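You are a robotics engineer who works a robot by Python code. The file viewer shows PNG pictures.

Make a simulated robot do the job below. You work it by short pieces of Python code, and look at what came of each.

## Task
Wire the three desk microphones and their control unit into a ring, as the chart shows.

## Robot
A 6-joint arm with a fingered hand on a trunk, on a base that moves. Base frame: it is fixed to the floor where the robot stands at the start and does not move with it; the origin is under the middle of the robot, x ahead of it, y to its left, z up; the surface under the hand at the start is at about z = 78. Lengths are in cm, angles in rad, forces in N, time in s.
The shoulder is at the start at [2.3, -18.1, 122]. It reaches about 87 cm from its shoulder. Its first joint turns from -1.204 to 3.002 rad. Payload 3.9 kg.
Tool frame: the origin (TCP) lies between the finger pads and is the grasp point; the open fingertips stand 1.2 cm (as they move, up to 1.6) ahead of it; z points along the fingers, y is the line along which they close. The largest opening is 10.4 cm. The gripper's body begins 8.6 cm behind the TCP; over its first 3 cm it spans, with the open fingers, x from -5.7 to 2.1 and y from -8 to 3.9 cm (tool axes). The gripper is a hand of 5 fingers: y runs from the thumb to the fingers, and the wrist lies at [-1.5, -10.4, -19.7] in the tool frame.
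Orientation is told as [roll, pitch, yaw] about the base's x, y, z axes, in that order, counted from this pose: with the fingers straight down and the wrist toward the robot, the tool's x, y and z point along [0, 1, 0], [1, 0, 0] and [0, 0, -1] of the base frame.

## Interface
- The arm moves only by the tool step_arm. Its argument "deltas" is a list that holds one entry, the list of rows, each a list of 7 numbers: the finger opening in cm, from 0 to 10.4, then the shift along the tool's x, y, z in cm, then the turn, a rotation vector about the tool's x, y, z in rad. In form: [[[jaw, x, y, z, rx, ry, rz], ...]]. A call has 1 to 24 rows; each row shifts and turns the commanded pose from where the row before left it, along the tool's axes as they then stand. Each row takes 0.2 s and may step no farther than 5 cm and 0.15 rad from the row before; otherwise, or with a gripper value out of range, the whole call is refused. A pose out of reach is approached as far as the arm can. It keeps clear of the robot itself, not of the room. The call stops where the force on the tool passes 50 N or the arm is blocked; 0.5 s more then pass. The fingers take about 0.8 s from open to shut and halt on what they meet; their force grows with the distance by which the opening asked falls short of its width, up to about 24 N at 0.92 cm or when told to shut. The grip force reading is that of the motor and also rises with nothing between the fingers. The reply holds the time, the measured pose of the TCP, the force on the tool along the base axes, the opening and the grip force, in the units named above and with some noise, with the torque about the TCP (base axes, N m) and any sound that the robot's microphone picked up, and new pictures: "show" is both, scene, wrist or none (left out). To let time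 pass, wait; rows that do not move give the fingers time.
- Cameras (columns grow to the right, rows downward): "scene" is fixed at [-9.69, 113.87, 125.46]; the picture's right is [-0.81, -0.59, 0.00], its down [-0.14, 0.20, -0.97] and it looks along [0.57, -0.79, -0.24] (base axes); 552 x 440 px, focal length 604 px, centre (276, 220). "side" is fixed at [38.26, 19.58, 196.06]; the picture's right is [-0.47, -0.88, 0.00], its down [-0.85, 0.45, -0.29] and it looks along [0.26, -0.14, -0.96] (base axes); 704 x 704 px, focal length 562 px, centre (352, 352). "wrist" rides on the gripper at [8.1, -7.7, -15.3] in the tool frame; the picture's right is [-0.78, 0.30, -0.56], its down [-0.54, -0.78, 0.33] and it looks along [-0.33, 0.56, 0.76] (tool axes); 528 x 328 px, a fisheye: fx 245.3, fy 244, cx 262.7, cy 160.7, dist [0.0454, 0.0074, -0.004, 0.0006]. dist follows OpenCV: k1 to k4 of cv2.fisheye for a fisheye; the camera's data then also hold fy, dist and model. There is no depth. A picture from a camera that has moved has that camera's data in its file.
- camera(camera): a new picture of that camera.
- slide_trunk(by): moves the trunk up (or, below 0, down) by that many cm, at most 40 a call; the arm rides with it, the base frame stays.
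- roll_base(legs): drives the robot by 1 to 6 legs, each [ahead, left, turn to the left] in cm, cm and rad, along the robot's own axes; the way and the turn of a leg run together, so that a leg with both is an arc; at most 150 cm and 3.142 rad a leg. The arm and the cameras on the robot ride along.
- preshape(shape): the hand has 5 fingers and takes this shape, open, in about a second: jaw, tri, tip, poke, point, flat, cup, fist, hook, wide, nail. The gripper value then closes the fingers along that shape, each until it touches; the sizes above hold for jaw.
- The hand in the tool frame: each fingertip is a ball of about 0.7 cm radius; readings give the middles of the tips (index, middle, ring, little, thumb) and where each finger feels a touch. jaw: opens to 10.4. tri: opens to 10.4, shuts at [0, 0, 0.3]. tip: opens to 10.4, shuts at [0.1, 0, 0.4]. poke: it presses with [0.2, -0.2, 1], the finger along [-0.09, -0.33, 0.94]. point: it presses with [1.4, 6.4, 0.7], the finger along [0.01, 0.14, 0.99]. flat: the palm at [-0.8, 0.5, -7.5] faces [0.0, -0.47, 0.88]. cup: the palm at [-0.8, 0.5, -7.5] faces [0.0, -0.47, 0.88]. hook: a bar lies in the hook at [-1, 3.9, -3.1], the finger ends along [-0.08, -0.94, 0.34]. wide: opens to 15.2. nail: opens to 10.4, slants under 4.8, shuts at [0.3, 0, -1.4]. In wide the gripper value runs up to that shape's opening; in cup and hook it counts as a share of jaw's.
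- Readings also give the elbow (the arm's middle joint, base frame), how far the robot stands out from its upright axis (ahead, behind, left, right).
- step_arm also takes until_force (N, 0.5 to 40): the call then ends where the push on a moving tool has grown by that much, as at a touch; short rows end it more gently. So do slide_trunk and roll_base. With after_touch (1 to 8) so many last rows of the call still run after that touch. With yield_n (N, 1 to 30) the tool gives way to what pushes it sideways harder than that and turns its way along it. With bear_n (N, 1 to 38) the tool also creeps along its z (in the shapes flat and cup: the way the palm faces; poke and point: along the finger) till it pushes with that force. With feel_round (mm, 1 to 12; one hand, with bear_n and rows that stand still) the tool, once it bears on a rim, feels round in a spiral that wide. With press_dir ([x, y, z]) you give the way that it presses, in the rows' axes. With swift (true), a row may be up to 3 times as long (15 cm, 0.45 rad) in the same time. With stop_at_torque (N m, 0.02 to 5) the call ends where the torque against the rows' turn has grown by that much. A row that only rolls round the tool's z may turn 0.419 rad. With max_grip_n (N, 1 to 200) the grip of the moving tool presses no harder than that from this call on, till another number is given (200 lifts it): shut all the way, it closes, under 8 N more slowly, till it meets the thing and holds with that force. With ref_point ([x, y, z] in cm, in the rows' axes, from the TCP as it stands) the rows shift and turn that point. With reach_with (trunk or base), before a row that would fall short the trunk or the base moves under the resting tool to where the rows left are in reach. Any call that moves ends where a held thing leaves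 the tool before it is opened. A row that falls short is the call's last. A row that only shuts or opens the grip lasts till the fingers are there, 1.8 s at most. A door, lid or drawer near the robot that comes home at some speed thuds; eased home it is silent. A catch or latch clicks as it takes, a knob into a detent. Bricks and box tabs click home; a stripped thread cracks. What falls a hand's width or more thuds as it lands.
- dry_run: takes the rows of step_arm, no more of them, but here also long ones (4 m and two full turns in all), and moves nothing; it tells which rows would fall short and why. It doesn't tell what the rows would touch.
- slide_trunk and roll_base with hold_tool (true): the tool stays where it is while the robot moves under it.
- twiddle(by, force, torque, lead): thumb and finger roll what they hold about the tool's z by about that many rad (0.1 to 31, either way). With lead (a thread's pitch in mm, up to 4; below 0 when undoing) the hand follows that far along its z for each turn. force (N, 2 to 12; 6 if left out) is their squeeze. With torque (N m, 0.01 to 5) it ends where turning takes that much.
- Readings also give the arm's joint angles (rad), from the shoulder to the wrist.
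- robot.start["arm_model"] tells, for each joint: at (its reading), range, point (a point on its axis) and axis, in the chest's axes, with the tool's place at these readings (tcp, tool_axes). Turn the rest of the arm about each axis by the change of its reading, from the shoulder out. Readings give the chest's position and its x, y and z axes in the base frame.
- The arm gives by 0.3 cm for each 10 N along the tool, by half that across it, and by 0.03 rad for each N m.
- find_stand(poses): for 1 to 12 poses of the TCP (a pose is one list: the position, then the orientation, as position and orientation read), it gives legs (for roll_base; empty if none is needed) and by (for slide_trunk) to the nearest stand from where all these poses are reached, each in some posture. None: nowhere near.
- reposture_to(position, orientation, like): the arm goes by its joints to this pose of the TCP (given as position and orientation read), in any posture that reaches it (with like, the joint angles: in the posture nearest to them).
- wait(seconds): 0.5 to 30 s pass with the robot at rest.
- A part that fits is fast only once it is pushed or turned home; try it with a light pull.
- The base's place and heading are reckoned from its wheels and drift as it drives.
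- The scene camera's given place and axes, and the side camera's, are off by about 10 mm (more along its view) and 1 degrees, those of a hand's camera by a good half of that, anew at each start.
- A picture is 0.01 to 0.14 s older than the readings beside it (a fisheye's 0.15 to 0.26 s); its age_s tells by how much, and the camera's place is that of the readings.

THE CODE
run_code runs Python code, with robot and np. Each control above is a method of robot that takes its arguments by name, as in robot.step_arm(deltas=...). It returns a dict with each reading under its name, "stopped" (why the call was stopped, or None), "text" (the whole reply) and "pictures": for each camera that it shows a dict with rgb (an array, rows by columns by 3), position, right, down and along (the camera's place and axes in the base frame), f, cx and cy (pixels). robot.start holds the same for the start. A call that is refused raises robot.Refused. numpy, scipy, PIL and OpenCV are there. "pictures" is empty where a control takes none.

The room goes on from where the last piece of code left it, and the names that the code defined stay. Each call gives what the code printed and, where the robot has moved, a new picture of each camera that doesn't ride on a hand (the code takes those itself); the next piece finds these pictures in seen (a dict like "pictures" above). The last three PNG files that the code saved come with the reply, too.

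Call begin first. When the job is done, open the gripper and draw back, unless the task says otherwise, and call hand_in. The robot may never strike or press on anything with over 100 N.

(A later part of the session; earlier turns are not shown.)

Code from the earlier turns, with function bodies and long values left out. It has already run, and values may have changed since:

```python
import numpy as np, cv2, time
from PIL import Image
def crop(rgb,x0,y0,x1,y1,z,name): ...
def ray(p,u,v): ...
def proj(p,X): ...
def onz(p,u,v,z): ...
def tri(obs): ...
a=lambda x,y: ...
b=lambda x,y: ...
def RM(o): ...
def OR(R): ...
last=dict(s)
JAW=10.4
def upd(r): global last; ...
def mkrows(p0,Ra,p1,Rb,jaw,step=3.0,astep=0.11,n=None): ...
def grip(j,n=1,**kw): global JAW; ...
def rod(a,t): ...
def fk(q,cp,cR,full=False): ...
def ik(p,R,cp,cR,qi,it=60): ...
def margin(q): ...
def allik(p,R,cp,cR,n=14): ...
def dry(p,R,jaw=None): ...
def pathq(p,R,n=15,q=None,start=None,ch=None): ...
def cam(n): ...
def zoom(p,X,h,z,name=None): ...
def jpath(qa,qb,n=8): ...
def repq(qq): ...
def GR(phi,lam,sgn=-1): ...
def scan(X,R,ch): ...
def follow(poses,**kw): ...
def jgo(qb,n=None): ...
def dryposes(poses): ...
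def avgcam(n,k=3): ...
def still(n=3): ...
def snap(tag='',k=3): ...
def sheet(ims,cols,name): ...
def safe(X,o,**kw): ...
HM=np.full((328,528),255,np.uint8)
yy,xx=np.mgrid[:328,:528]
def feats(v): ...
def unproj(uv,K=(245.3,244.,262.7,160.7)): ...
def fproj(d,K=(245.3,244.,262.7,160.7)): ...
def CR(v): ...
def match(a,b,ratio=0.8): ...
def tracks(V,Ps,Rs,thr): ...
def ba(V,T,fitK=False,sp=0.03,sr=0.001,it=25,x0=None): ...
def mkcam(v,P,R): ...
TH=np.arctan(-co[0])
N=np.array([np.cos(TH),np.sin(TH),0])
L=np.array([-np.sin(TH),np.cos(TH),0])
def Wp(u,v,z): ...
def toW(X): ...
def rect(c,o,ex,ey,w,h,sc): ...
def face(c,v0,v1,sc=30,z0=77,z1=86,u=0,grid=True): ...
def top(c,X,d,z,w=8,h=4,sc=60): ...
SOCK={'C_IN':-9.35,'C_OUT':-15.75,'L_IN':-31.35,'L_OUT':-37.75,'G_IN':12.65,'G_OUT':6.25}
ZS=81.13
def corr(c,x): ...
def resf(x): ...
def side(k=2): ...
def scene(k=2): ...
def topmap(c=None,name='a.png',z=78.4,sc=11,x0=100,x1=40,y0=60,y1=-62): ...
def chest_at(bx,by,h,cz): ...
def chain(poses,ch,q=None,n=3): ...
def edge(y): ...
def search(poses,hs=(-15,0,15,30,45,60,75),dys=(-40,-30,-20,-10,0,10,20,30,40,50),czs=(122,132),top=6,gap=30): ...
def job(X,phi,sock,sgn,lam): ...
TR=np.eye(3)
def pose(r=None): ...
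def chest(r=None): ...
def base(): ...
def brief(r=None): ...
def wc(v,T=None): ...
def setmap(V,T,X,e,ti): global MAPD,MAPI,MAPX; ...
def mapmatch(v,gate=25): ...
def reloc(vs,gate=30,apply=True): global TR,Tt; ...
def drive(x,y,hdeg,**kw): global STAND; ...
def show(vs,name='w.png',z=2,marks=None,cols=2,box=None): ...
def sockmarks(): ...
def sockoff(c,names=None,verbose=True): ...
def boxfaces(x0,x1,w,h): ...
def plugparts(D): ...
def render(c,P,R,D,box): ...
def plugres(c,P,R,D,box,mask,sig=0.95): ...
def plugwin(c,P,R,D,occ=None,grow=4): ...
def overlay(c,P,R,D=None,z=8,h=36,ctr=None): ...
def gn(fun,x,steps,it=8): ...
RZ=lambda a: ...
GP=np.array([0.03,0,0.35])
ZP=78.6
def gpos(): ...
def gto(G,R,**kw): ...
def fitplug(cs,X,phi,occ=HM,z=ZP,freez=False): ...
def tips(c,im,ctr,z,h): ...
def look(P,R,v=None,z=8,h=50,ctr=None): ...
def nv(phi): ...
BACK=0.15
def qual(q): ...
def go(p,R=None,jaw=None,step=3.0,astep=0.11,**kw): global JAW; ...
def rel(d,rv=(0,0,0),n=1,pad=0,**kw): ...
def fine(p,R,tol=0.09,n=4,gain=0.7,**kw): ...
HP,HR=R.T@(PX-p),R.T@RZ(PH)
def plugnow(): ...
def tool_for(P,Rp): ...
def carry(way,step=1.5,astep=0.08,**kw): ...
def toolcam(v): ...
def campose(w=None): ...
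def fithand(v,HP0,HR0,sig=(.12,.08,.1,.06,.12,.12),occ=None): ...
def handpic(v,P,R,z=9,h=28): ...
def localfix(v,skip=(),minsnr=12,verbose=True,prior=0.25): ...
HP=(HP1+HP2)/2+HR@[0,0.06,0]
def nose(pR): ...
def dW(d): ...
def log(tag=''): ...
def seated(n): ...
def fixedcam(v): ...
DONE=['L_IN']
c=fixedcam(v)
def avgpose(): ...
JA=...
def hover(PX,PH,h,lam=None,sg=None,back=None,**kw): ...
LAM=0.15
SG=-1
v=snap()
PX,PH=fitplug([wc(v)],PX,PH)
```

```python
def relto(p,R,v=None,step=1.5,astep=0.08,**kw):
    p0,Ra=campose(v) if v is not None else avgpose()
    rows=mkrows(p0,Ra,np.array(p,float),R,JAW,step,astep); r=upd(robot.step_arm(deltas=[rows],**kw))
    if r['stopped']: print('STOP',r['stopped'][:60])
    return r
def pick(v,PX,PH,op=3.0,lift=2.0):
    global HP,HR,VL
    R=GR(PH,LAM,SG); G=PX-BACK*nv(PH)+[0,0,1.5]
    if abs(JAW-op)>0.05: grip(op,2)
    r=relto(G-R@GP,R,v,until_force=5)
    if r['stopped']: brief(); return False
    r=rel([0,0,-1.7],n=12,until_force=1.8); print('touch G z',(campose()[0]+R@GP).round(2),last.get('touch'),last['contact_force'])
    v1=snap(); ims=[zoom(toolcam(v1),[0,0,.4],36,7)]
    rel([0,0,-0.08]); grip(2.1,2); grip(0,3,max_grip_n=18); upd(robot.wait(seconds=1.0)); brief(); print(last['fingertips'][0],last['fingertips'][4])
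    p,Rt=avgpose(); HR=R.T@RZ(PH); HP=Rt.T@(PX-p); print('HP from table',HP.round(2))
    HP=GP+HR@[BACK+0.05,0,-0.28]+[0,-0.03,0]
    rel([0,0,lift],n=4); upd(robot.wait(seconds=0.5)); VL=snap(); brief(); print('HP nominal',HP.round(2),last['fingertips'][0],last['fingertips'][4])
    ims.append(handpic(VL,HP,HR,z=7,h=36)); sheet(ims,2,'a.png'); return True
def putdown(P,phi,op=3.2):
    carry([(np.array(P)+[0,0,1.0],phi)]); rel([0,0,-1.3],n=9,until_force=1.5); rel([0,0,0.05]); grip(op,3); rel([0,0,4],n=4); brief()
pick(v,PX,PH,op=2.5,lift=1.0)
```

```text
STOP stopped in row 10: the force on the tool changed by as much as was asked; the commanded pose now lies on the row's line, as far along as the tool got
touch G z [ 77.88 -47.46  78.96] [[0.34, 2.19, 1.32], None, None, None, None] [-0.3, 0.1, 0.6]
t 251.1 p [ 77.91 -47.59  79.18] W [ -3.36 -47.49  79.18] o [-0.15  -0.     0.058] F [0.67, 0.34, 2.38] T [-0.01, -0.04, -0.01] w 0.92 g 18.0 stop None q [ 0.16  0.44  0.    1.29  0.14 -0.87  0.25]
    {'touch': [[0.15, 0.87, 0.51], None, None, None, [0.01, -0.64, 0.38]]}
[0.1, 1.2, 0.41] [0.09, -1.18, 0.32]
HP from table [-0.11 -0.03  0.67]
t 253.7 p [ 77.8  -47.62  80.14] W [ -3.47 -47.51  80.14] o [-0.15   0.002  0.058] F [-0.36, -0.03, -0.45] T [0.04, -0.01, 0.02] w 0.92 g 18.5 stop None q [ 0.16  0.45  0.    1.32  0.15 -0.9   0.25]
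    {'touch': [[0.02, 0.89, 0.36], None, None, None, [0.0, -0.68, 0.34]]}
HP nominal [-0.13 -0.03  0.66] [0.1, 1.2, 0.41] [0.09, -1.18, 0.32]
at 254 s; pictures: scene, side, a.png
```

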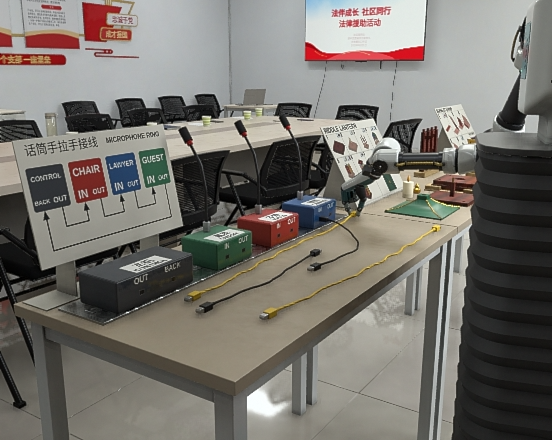

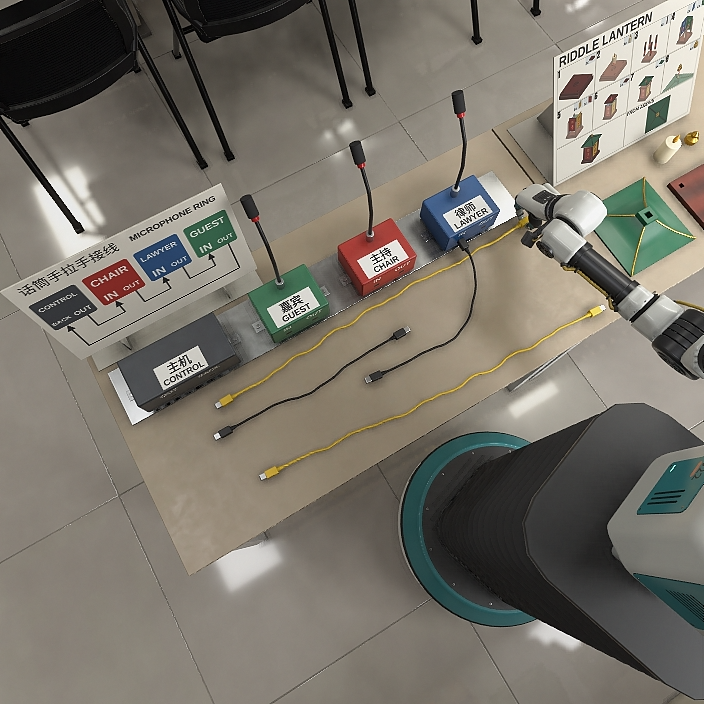

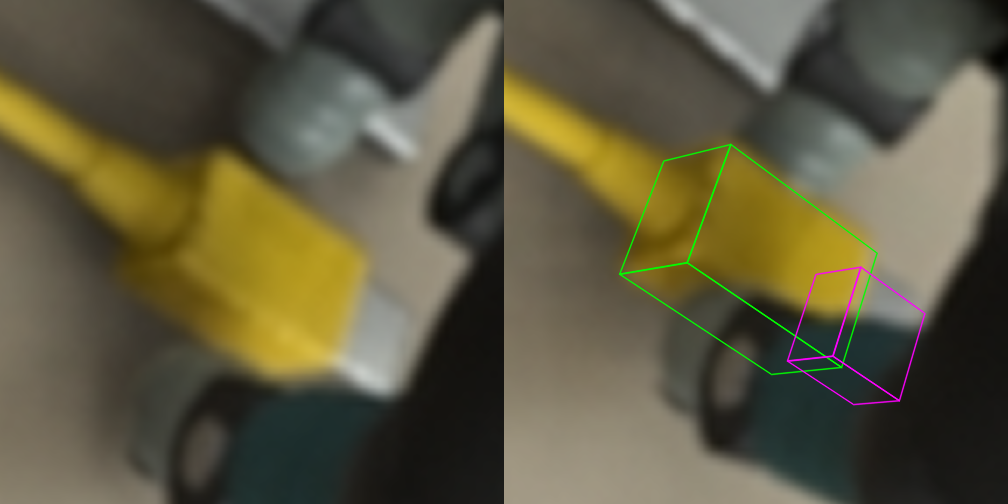

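```python
putdown([71.5,-47,ZP],-1.62)
PX,PH=np.array([71.5,-47,ZP]),-1.62; LAM=0.5
print(hover(PX,PH,4.5)); v=snap(); brief(); PX,PH=fitplug([wc(v)],PX,PH)
Image.fromarray(look(PX,RZ(PH))).save('a.png'); show([v])
```

```text
at [ 71.5 -47.   79.6] -1.62 [0.0, -0.2, -0.7] 0.95 18.1
STOP stopped in row 9: the force on the tool changed by as much as was asked; the commanded pose now lies on the row's line, as far along as the tool got
t 261.6 p [ 71.55 -46.78  83.09] W [ -9.68 -46.38  83.09] o [-0.155  0.006 -0.043] F [-0.4, 0.3, 0.0] T [-0.01, 0.0, -0.01] w 3.31 g 0.0 stop None q [-0.06  0.48  0.    1.67  0.05 -1.09  0.49]
True
t 263.4 p [ 71.49 -46.81  83.52] W [ -9.74 -46.41  83.52] o [-0.498 -0.001 -0.051] F [-0.06, -0.27, 0.18] T [-0.01, 0.02, 0.01] w 3.31 g 0.0 stop None q [ 0.04  0.28  0.    1.55 -0.42 -1.16  0.38]
plug [ 71.628 -47.051  -1.676  78.6  ] rms 9.6
at 263 s; pictures: scene, side, a.png, w.png
```

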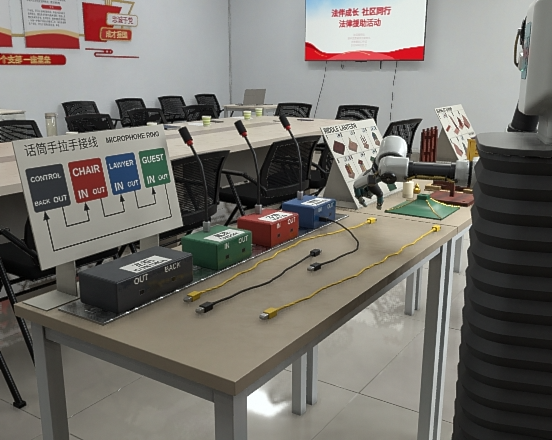

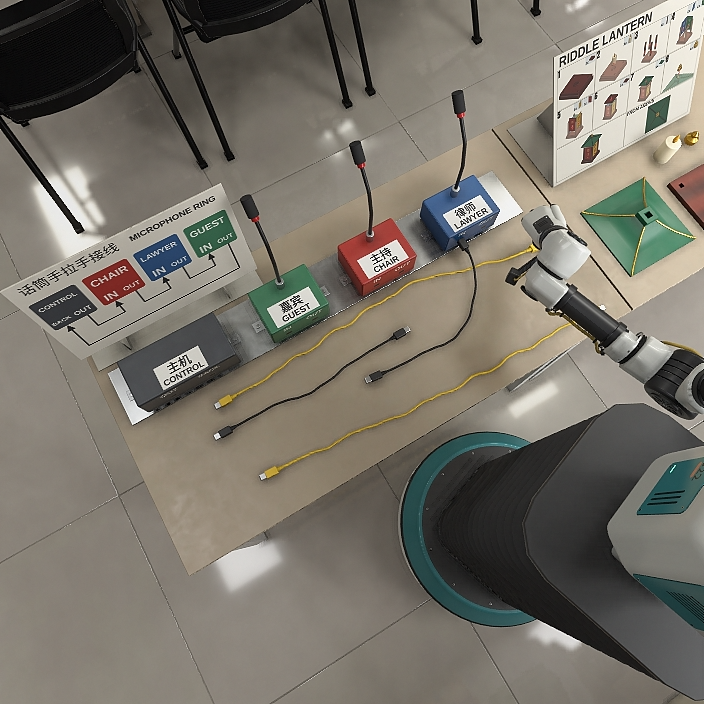

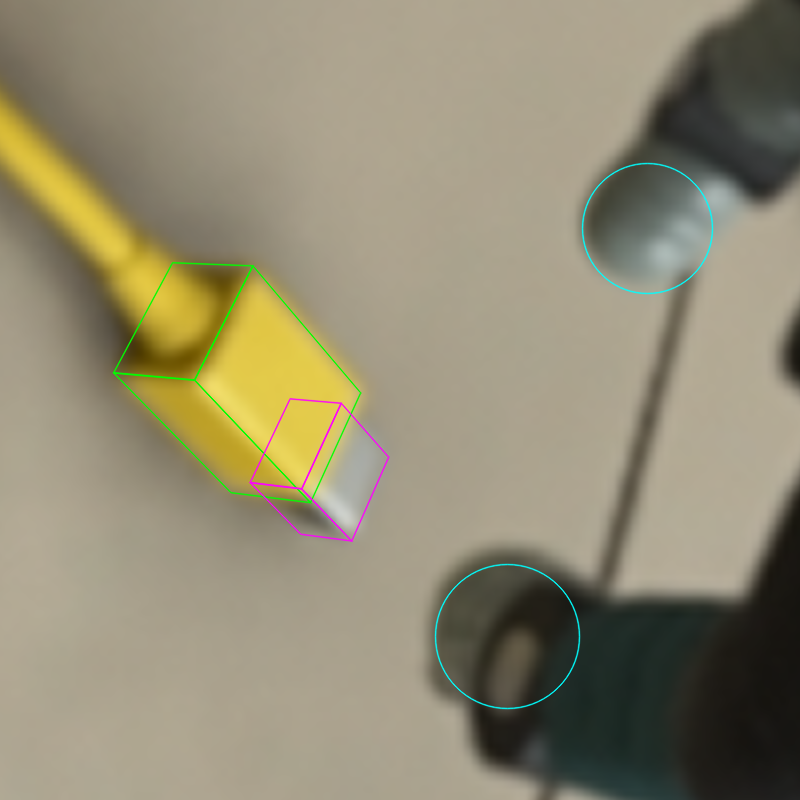

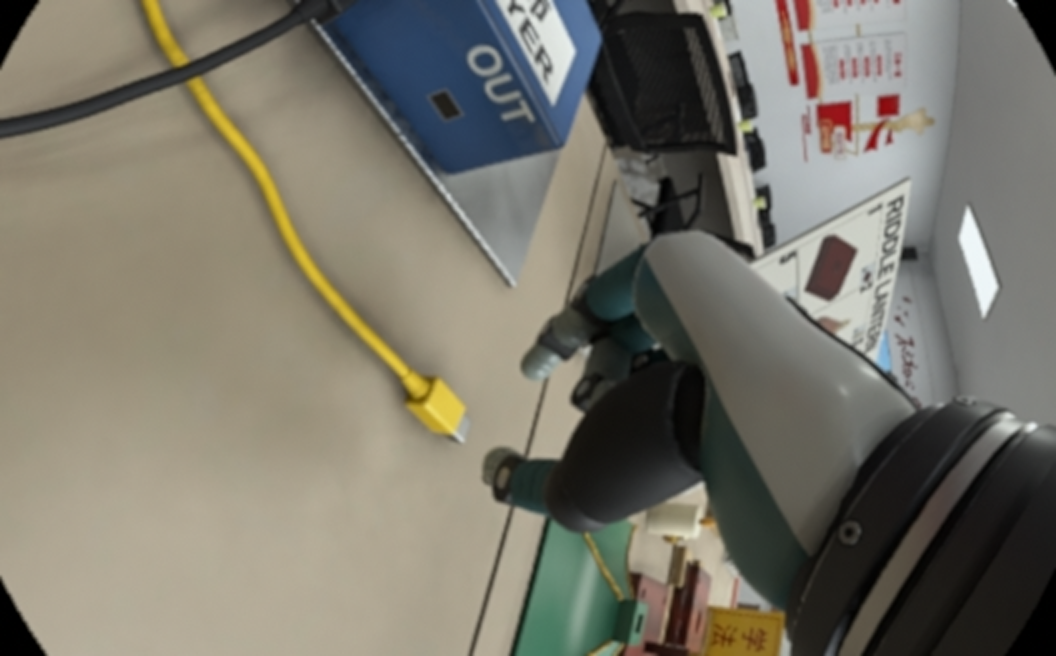

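```python
if pick(v,PX,PH,op=3.0,lift=1.5):
    HP1,HR1=fithand(VL,HP,HR)
    ok=carry([([70,-46,80.5],-1.2),([70,-43,80.7],-0.6),(Wp(-9,-39,81),TH),(Wp(-7.5,SOCK['L_OUT'],ZS),TH)])
    v=snap(); brief(); HP2,HR2=fithand(v,HP,HR); print(nose(localfix(v,DONE)))
    sheet([handpic(VL,HP,HR),handpic(VL,HP1,HR1),handpic(v,HP,HR),handpic(v,HP2,HR2)],2,'a.png'); show([v],marks=sockmarks())
```

```text
STOP stopped in row 11: the force on the tool changed by as much as was asked; the commanded pose now lies on the row's line, as far along as the tool got
touch G z [ 71.81 -46.83  78.85] None [0.0, 0.1, 0.8]
t 273.0 p [ 71.75 -46.59  79.32] W [ -9.47 -46.2   79.32] o [-0.5   -0.007 -0.099] F [-0.59, 2.14, 6.4] T [0.05, -0.07, 0.05] w 1.57 g 18.1 stop None q [ 0.07  0.24  0.    1.37 -0.51 -1.05  0.49]
    {'touch': [[0.63, 0.84, 0.52], None, None, None, [0.44, -0.86, 0.24]]}
[0.69, 1.12, 0.28] [0.36, -1.29, 0.23]
HP from table [-0.08 -0.14  0.85]
t 275.1 p [ 71.64 -46.69  80.64] W [ -9.58 -46.29  80.64] o [-0.502 -0.002 -0.1  ] F [0.37, -0.24, 0.32] T [0.02, 0.0, -0.03] w 1.29 g 7.7 stop None q [ 0.06  0.25  0.    1.42 -0.49 -1.1   0.46]
    {'touch': [[0.18, 0.88, 0.39], None, None, None, [0.29, -0.72, 0.34]]}
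HP nominal [-0.01 -0.03  0.69] [0.02, 1.29, 0.36] [0.25, -1.28, 0.3]
in-hand change (plug axes) [-0.292 -0.056  0.169 -0.041  0.02  -0.143] rms 15.1 nose shift [-0.29 -0.41  0.12]
  at [ 70.  -46.   80.5] -1.2 [0.1, 0.1, -0.5] 1.4 8.4
  at [ 70.  -43.   80.7] -0.6 [0.0, 0.4, -0.1] 1.35 8.0
  at [ 71.9 -39.4  81. ] 0.05 [-0.4, -0.3, -0.4] 1.51 8.3
  at [ 73.3 -38.1  81.1] 0.05 [0.1, -0.5, -0.2] 1.51 8.0
t 282.7 p [ 73.07 -38.1   81.82] W [ -7.75 -37.78  81.82] o [-0.5   -0.005  1.622] F [0.34, -0.15, -0.12] T [-0.02, -0.02, 0.0] w 1.51 g 7.8 stop None q [ 0.04  0.62  0.    1.56  1.19 -1.02 -1.6 ]
    {'touch': [[0.12, 0.79, 0.3], None, None, None, [0.01, -0.81, 0.21]]}
in-hand change (plug axes) [-0.012  0.03   0.062 -0.007  0.024  0.015] rms 11.8 nose shift [-0.01  0.07  0.  ]
localfix {'C_IN': [0.08, -0.11, 45.82]} -> du,dv,dz [ 0.04 -0.    0.07] [ 0.2 -0.1 -0.1]
[ -4.978 -37.681  81.341]
at 283 s; pictures: scene, side, a.png, w.png
```

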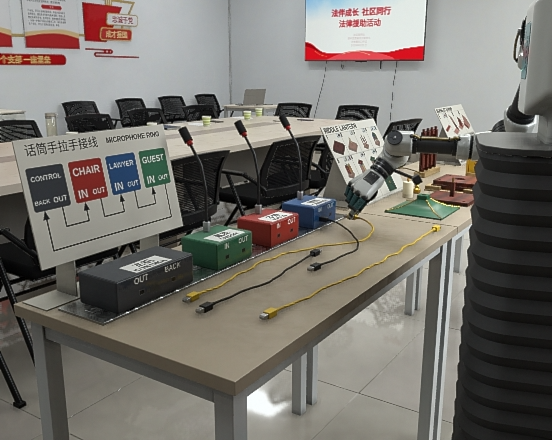

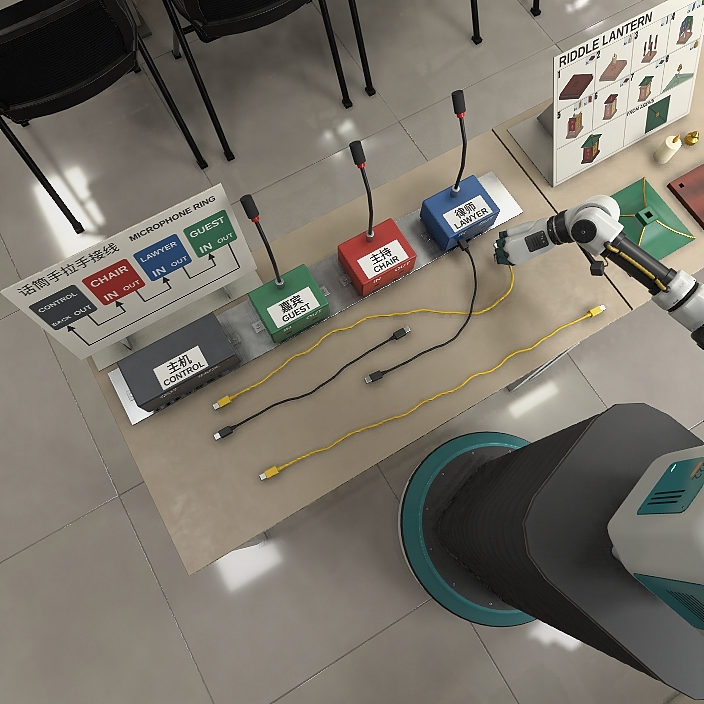

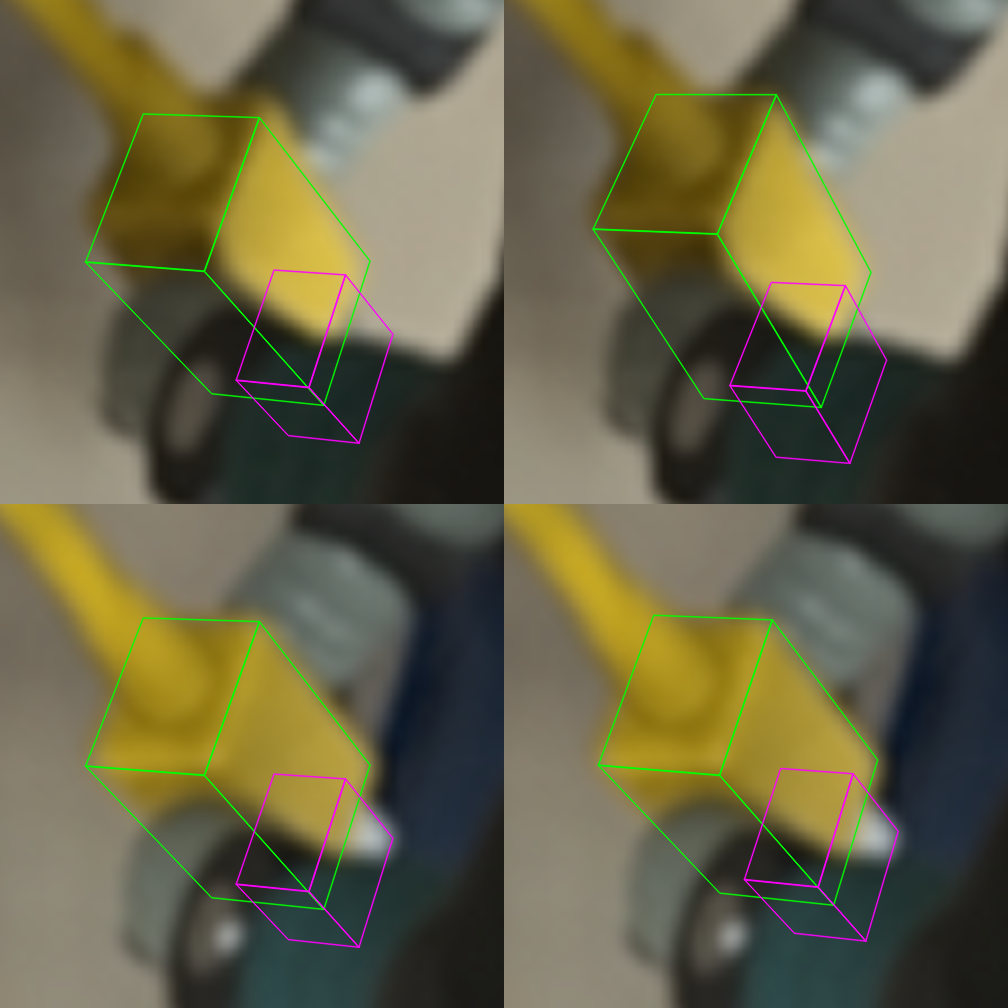

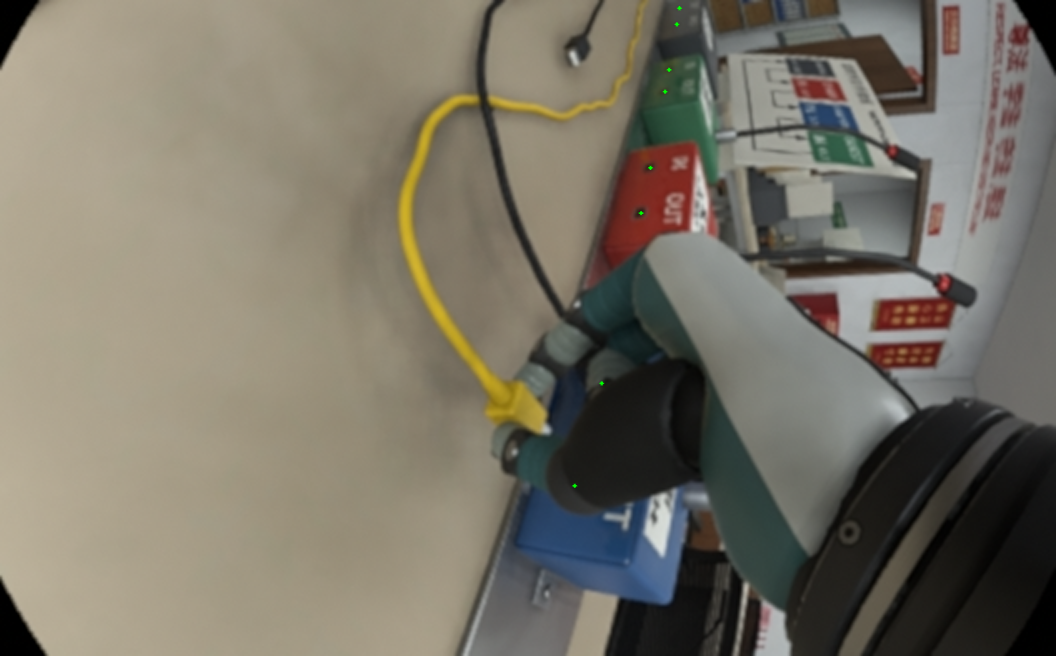

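```python
HMo=HM.copy(); HMc=np.full((328,528),255,np.uint8)
cv2.fillPoly(HMc,[np.array([[238,200],[255,185],[275,158],[300,135],[328,114],[350,114],[420,160],[465,195],[527,203],[527,327],[388,327],[350,275],[335,250],[295,260],[275,250],[250,242],[240,225]])],0); HMc[np.hypot(xx-262.7,yy-160.7)>275]=0
HM=HMc
HP=(HP+HP2)/2+HR@[0,0.02,0]
rel(dW([0,3.2,1.5]),n=3); v2=snap(); n2=nose(localfix(v2,DONE)); print(n2); show([v2],marks=sockmarks())
rel(dW([0,-3.2,-1.5]),n=3); v=snap(); n_=nose(localfix(v,DONE)); print(n_,n2-[0,3.2,1.5])
n_=(n_+n2-[0,3.2,1.5])/2
rel(dW(np.array([-1.0,SOCK['L_OUT'],ZS])-n_),n=4); v=snap(); brief(); print(nose(localfix(v,DONE))); HP2,HR2=fithand(v,HP,HR)
sheet([handpic(v,HP,HR),handpic(v,HP2,HR2)],2,'a.png'); show([v],'b.png',marks=sockmarks())
```

```text
localfix {'C_IN': [-0.34, 0.09, 32.72], 'C_OUT': [-0.33, 0.07, 34.43], 'L_OUT': [-0.31, 0.09, 30.97]} -> du,dv,dz [-0.02  0.29 -0.07] [0.3 0.1 0.2]
[ -4.906 -34.453  82.796]
localfix {'C_IN': [-0.14, -0.14, 42.67], 'C_OUT': [-0.13, -0.14, 35.81]} -> du,dv,dz [-0.03  0.07  0.14] [ 0.3 -0.2  0.2]
[ -5.078 -37.704  81.395] [ -4.906 -37.653  81.296]
t 288.5 p [ 77.13 -37.97  81.57] W [ -3.69 -37.84  81.57] o [-0.5   -0.005  1.622] F [0.07, -0.15, -0.11] T [-0.01, 0.02, 0.05] w 1.52 g 8.5 stop None q [ 0.2   0.57  0.    1.37  1.18 -1.08 -1.7 ]
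    {'touch': [[0.09, 0.85, 0.27], None, None, None, [0.05, -0.8, 0.14]]}
localfix {'C_IN': [-0.05, -0.08, 44.45], 'C_OUT': [-0.05, -0.09, 38.89]} -> du,dv,dz [-0.    0.04  0.08] [ 0.1 -0.1  0.1]
[ -0.964 -37.767  81.133]
in-hand change (plug axes) [-0.095 -0.071  0.102  0.023  0.004  0.012] rms 9.2 nose shift [-0.09 -0.04  0.09]
at 289 s; pictures: scene, side, w.png, a.png, b.png
```

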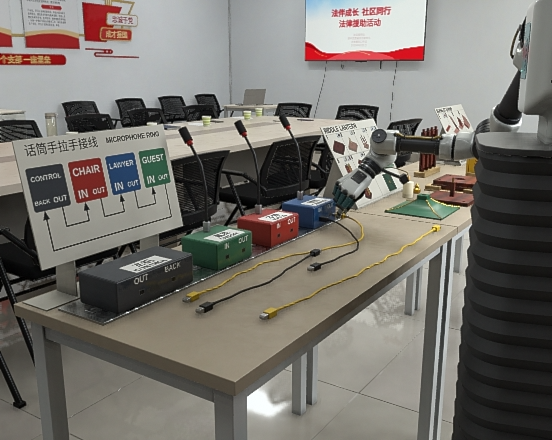

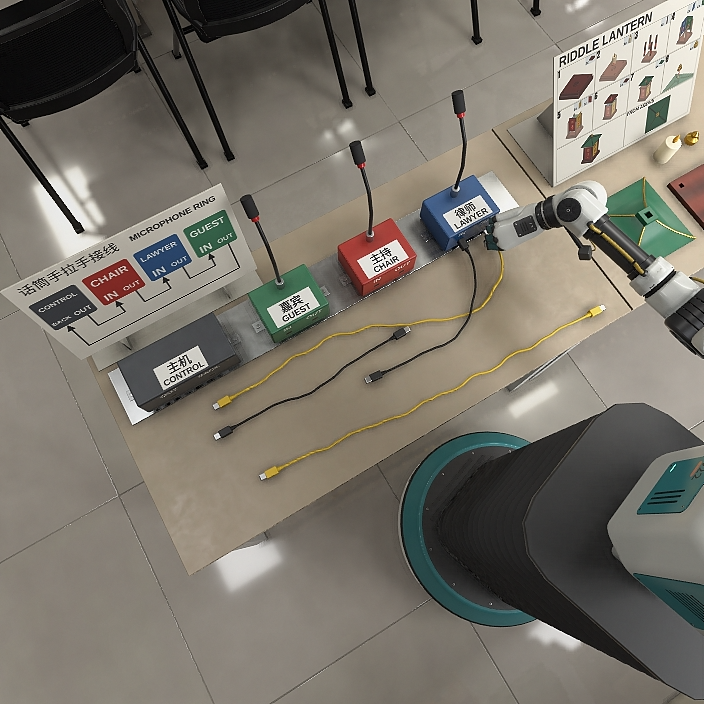

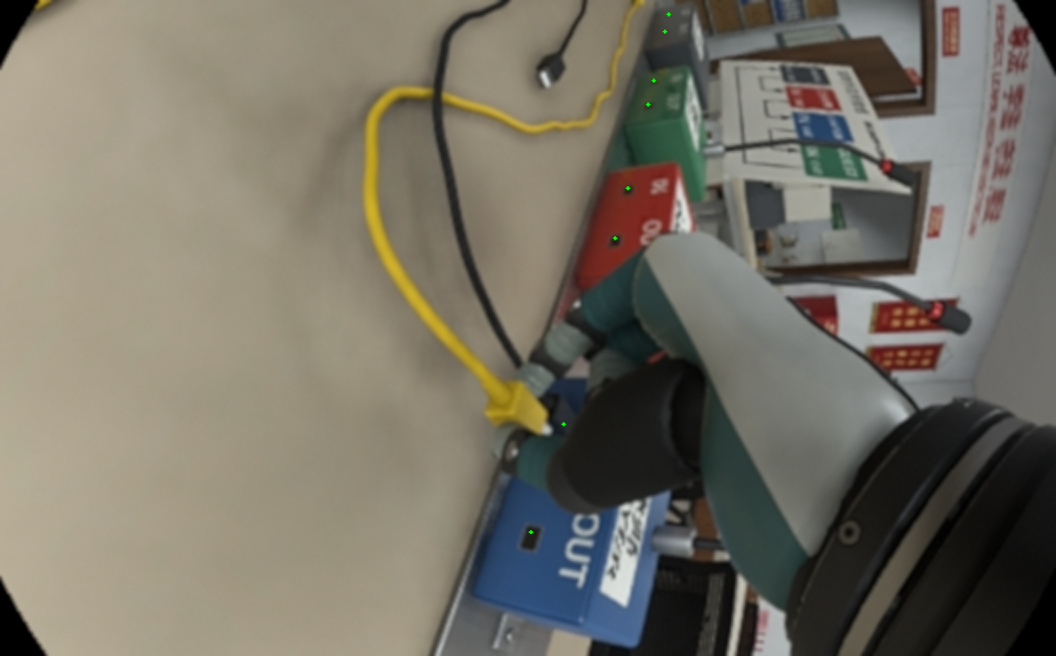

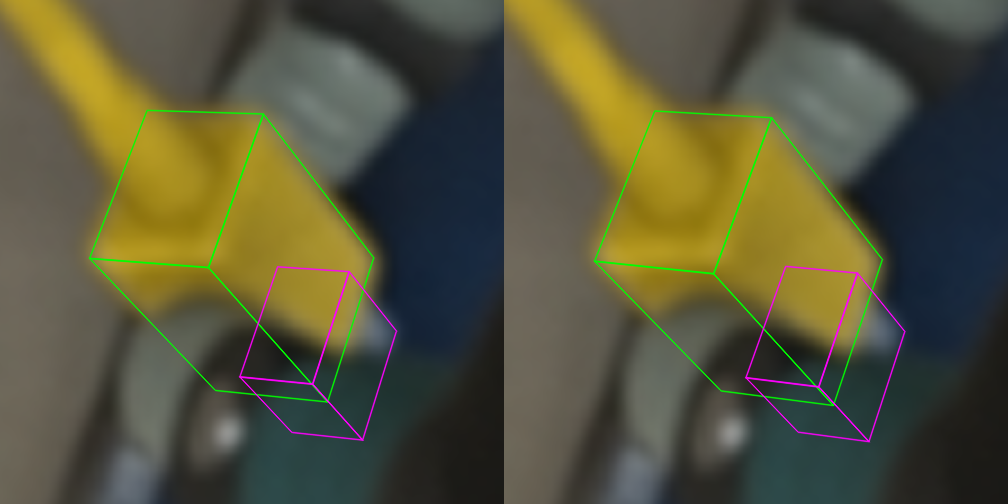

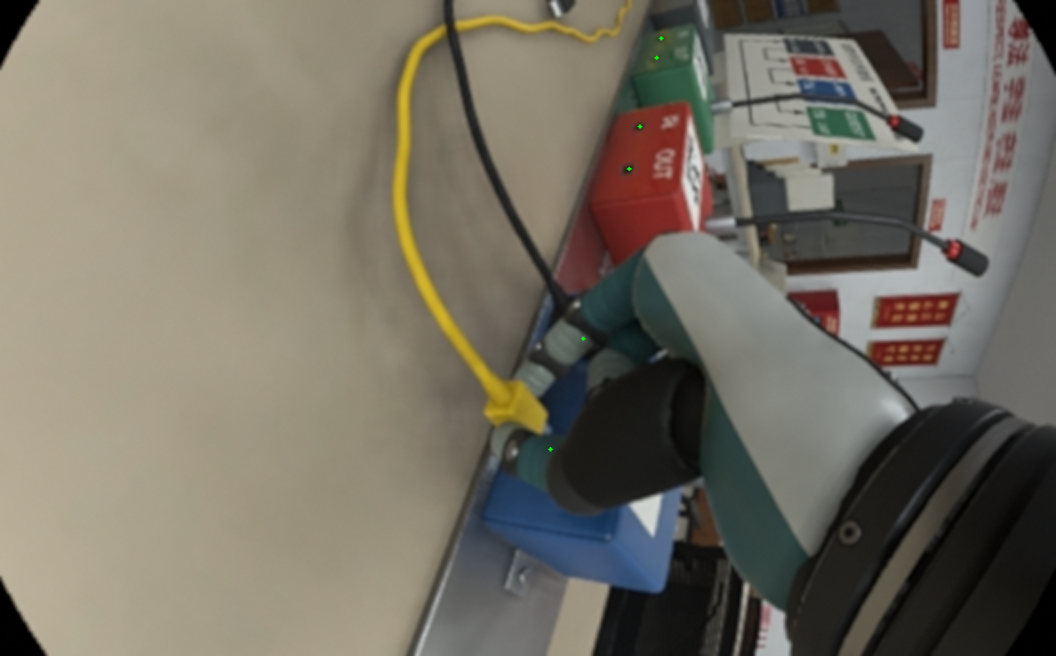

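```python
def heard(r=None): return [l for l in (r or last)['text'].split('\n') if l.startswith('heard')]
def push(d0=-1.0,fmax=14):
    if d0<-0.3: rel((-0.2-d0)*N,n=4,pad=2); log('near'); d0=-0.2
    u0=toW(campose()[0])[0]-d0; snapped=False
    for i in range(30):
        rel(0.15*N,pad=3); F=log(i); dep=toW(campose()[0])[0]-u0
        if heard(): snapped=True; print('HEARD',heard(),'depth',dep.round(2)); rel(0.15*N,pad=3); log('home'); break
        if F[0]<-4.5 and dep<0.42: print('on the rim?',dep); break
        if np.hypot(F[1],F[2])>5 or F[0]<-fmax or dep>2.1: print('limit',dep); break
    return snapped
def release(name,back=(-1.5,0,3.0)):
    F=TR@np.array(last.get('mean force',last['contact_force']))@N
    for i in range(14):
        rel(-(0.3 if F<-5 else 0.12)*N,pad=3); F=log('ease')[0]
        if F>1.3: break
    rel(0.1*N,pad=3); log('rest'); grip(3.2,3); log('open'); rel(dW(back),n=3); DONE.append(name); v=snap(); brief()
    c=fixedcam(v); sheet([overlay(c,*seated(name),z=8),zoom(c,seated(name)[0],36,8)],2,'a.png')
if push(): release('L_OUT')
```

```text
near nose [ -0.09 -37.91  81.01] F [-0.2  0.2 -0.7] T [0.02, -0.01, 0.03] g 7.9 w 1.52 tips [0.07, 1.34, 0.33] [-0.03, -1.27, 0.24]  touch [0, 4]
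0 nose [ -0.09 -37.86  81.09] F [-0.1  0.1 -0.4] T [0.01, -0.02, -0.02] g 8.0 w 1.52 tips [0.07, 1.34, 0.33] [-0.03, -1.27, 0.24]  touch [0, 4]
1 nose [  0.09 -37.99  81.21] F [-1.1  0.  -0.1] T [0.0, 0.0, 0.0] g 8.0 w 1.52 tips [0.07, 1.34, 0.33] [0.12, -1.32, 0.23]  touch [0, 4]
2 nose [  0.2  -37.92  81.12] F [-1.6 -0.1 -0.1] T [0.02, -0.01, 0.01] g 16.5 w 1.44 tips [0.07, 1.34, 0.33] [0.17, -1.22, 0.22]  touch [0, 4]
3 nose [  0.45 -38.03  81.26] F [-2.1  0.6  0.1] T [0.04, -0.06, -0.08] g 18.4 w 1.28 tips [0.67, 1.25, 0.34] [0.31, -1.27, 0.2]  touch [0, 4]
4 nose [  0.35 -37.89  81.06] F [-3.5  0.  -0.1] T [-0.02, -0.02, 0.01] g 17.7 w 1.31 tips [0.12, 1.16, 0.32] [0.08, -1.23, 0.2]  touch [0, 4]
5 nose [  0.46 -37.91  81.01] F [-3.2  0.3 -0.2] T [0.04, -0.03, 0.0] g 18.1 w 1.31 tips [0.12, 1.16, 0.32] [0.08, -1.23, 0.2]  touch [0, 4]
6 nose [  0.58 -37.95  81.08] F [-4.9  0.5 -0.1] T [-0.03, 0.01, 0.01] g 18.0 w 1.31 tips [0.12, 1.16, 0.32] [0.08, -1.23, 0.2]  touch [0, 4]
7 nose [  0.56 -37.83  81.  ] F [-6.5  0.3  0.3] T [0.01, 0.0, 0.01] g 18.3 w 1.31 tips [0.12, 1.16, 0.32] [0.08, -1.23, 0.2]  touch [0, 4]
8 nose [  0.77 -37.86  81.07] F [-8.7  1.2  1.1] T [-0.01, 0.03, 0.04] g 17.5 w 1.31 tips [0.12, 1.16, 0.32] [0.2, -1.19, 0.18]  touch [0, 4]
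9 nose [  0.82 -37.88  81.04] F [-9.7  1.2  0.9] T [0.04, 0.01, -0.02] g 17.8 w 1.32 tips [0.12, 1.16, 0.32] [0.2, -1.19, 0.18]  touch [0, 4]
10 nose [  0.86 -37.84  81.04] F [-11.2   0.9   1.4] T [0.03, 0.03, 0.0] g 17.8 w 1.35 tips [0.12, 1.16, 0.32] [0.2, -1.19, 0.18]  touch [0, 4]
11 nose [  0.84 -37.95  80.99] F [-12.2   1.2   1.7] T [-0.02, 0.04, 0.01] g 17.9 w 1.35 tips [0.12, 1.16, 0.32] [0.2, -1.19, 0.18]  touch [0, 4]
12 nose [  1.2  -38.07  81.18] F [-11.1   1.4   1.6] T [0.01, 0.05, 0.04] g 18.1 w 1.35 tips [0.12, 1.16, 0.32] [0.07, -1.19, 0.19] ['heard: snap'] touch [0, 4]
HEARD ['heard: snap'] depth 1.09
home nose [  1.25 -38.08  81.18] F [-11.9   0.2   1.5] T [0.01, 0.05, 0.01] g 17.5 w 1.35 tips [0.12, 1.16, 0.32] [0.07, -1.19, 0.19]  touch [0, 4]
ease nose [  1.2  -38.1   81.18] F [-8.3  0.1  0.8] T [0.0, 0.06, -0.02] g 17.9 w 1.34 tips [0.12, 1.16, 0.32] [0.07, -1.19, 0.19]  touch [0, 4]
ease nose [  1.19 -37.89  81.03] F [-3.3 -0.2 -0.1] T [0.03, 0.02, 0.01] g 18.1 w 1.33 tips [0.12, 1.16, 0.32] [-0.04, -1.23, 0.19]  touch [0, 4]
ease nose [  1.01 -37.87  81.06] F [-1.  -2.  -0.7] T [-0.01, 0.03, -0.09] g 17.6 w 1.33 tips [0.12, 1.16, 0.32] [-0.04, -1.23, 0.19]  touch [0, 4]
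ease nose [  1.01 -37.85  81.06] F [-1.1 -2.  -0.6] T [0.01, 0.0, -0.03] g 18.2 w 1.32 tips [0.12, 1.16, 0.32] [-0.01, -1.36, 0.14]  touch [0, 4]
ease nose [  0.98 -37.84  81.07] F [ 1.  -2.2 -0.6] T [0.06, -0.01, -0.09] g 18.2 w 1.32 tips [0.17, 1.25, 0.3] [-0.01, -1.36, 0.14]  touch [0, 4]
ease nose [  1.07 -37.91  81.22] F [ 3.4 -1.6 -0.3] T [0.0, 0.01, -0.05] g 18.1 w 1.32 tips [0.06, 1.21, 0.44] [-0.01, -1.36, 0.14]  touch [0, 4]
rest nose [  1.09 -37.89  81.21] F [ 2.8 -1.5 -0.6] T [0.0, -0.01, -0.06] g 18.4 w 1.32 tips [0.15, 1.21, 0.27] [-0.01, -1.36, 0.14]  touch [0, 4]
open nose [  0.93 -37.85  81.1 ] F [ 0.6 -0.5 -0.2] T [0.0, 0.02, 0.0] g 0.0 w 3.44 tips [-0.03, 2.37, 0.37] [-0.02, -2.39, 0.38]  touch []
t 313.2 p [ 77.3  -37.83  84.57] W [ -3.51 -37.71  84.57] o [-0.499 -0.005  1.621] F [-0.04, 0.01, 0.11] T [0.01, 0.01, -0.02] w 3.44 g 0.1 stop None q [ 0.19  0.61  0.    1.46  1.18 -1.11 -1.61]
localfix {'C_IN': [0.3, -0.12, 37.44], 'C_OUT': [0.29, -0.14, 36.38]} -> du,dv,dz [ 0.11 -0.07  0.04] [-0.1 -0.1 -0.2]
at 313 s; pictures: scene, side, a.png
```

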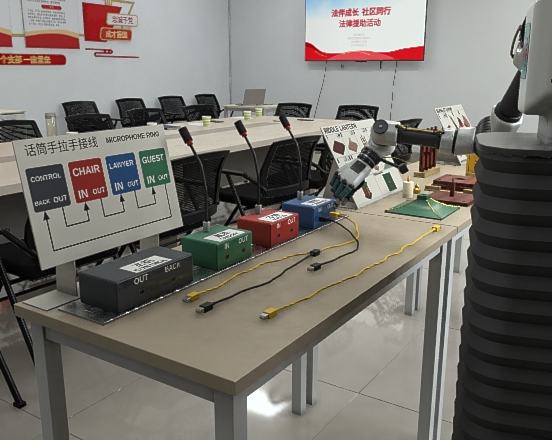

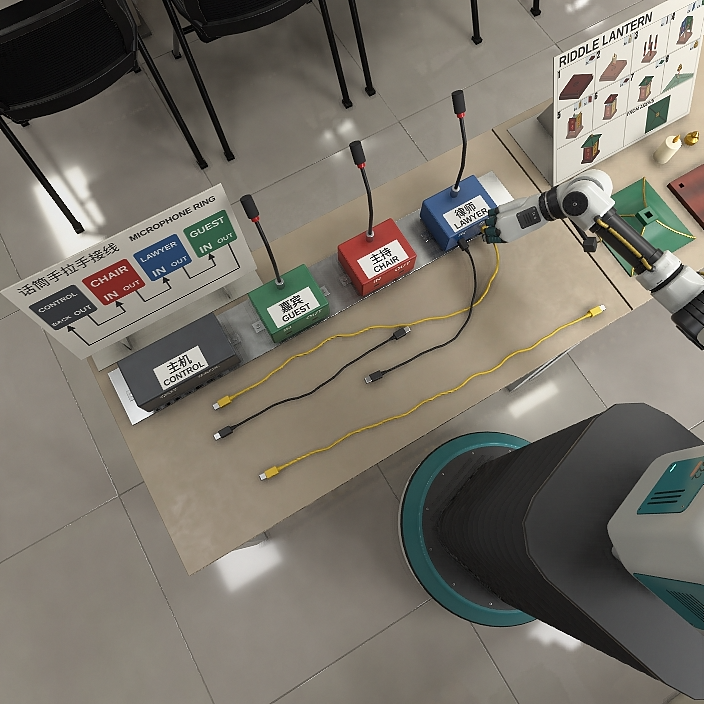

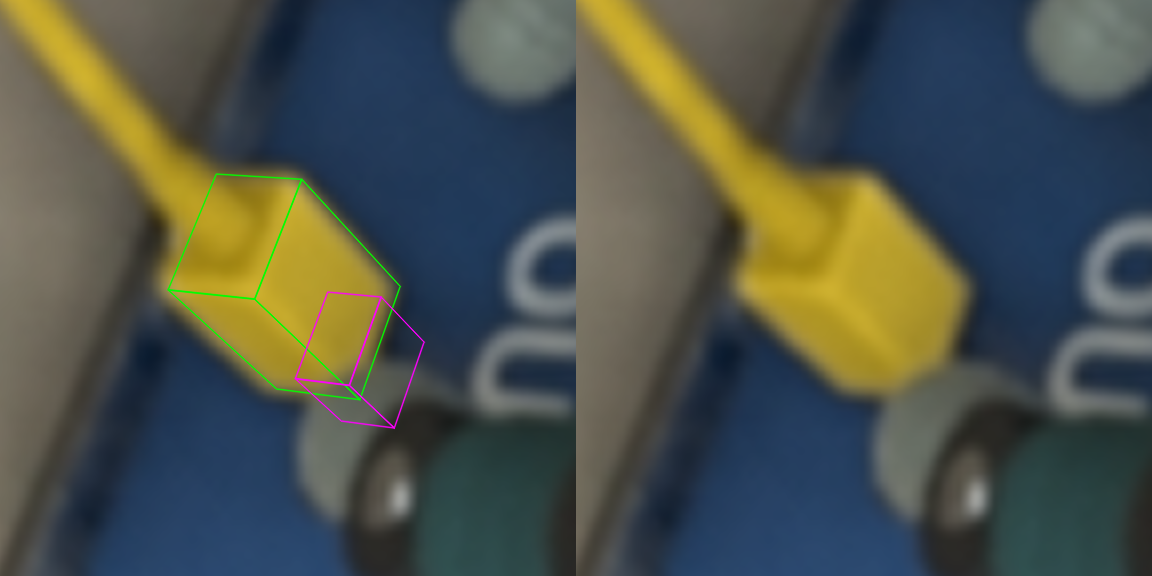

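```python
HM=HMo
rel(dW([-5,0,5]),n=4)
safe(Wp(-8,-42,89),GR(-0.8,0.3)); safe(Wp(-5,-47,88),[0,0,-0.75]); v=snap(); c=wc(v); print(toW(c['position']))
def topW(c,v0,v1,u0=2,u1=-6,z=ZS+0.6,sc=60):
    im=rect(c,Wp(u0,v0,z),-L,-N,v0-v1,u0-u1,sc).copy()
    for u in(0,-2.5):
        y=int((u0-u)*sc)
        for x in range(0,im.shape[1],20): cv2.line(im,(x,y),(x+3,y),(0,255,0),1)
    return im
Image.fromarray(topW(c,-26,-43)).save('b.png'); show([v])
safe([62,-38,94],[0,-0.4,-0.2]); topmap();
```

```text
[ -4.655 -35.289 103.45 ]
at 323 s; pictures: scene, side, b.png, w.png, a.png
```

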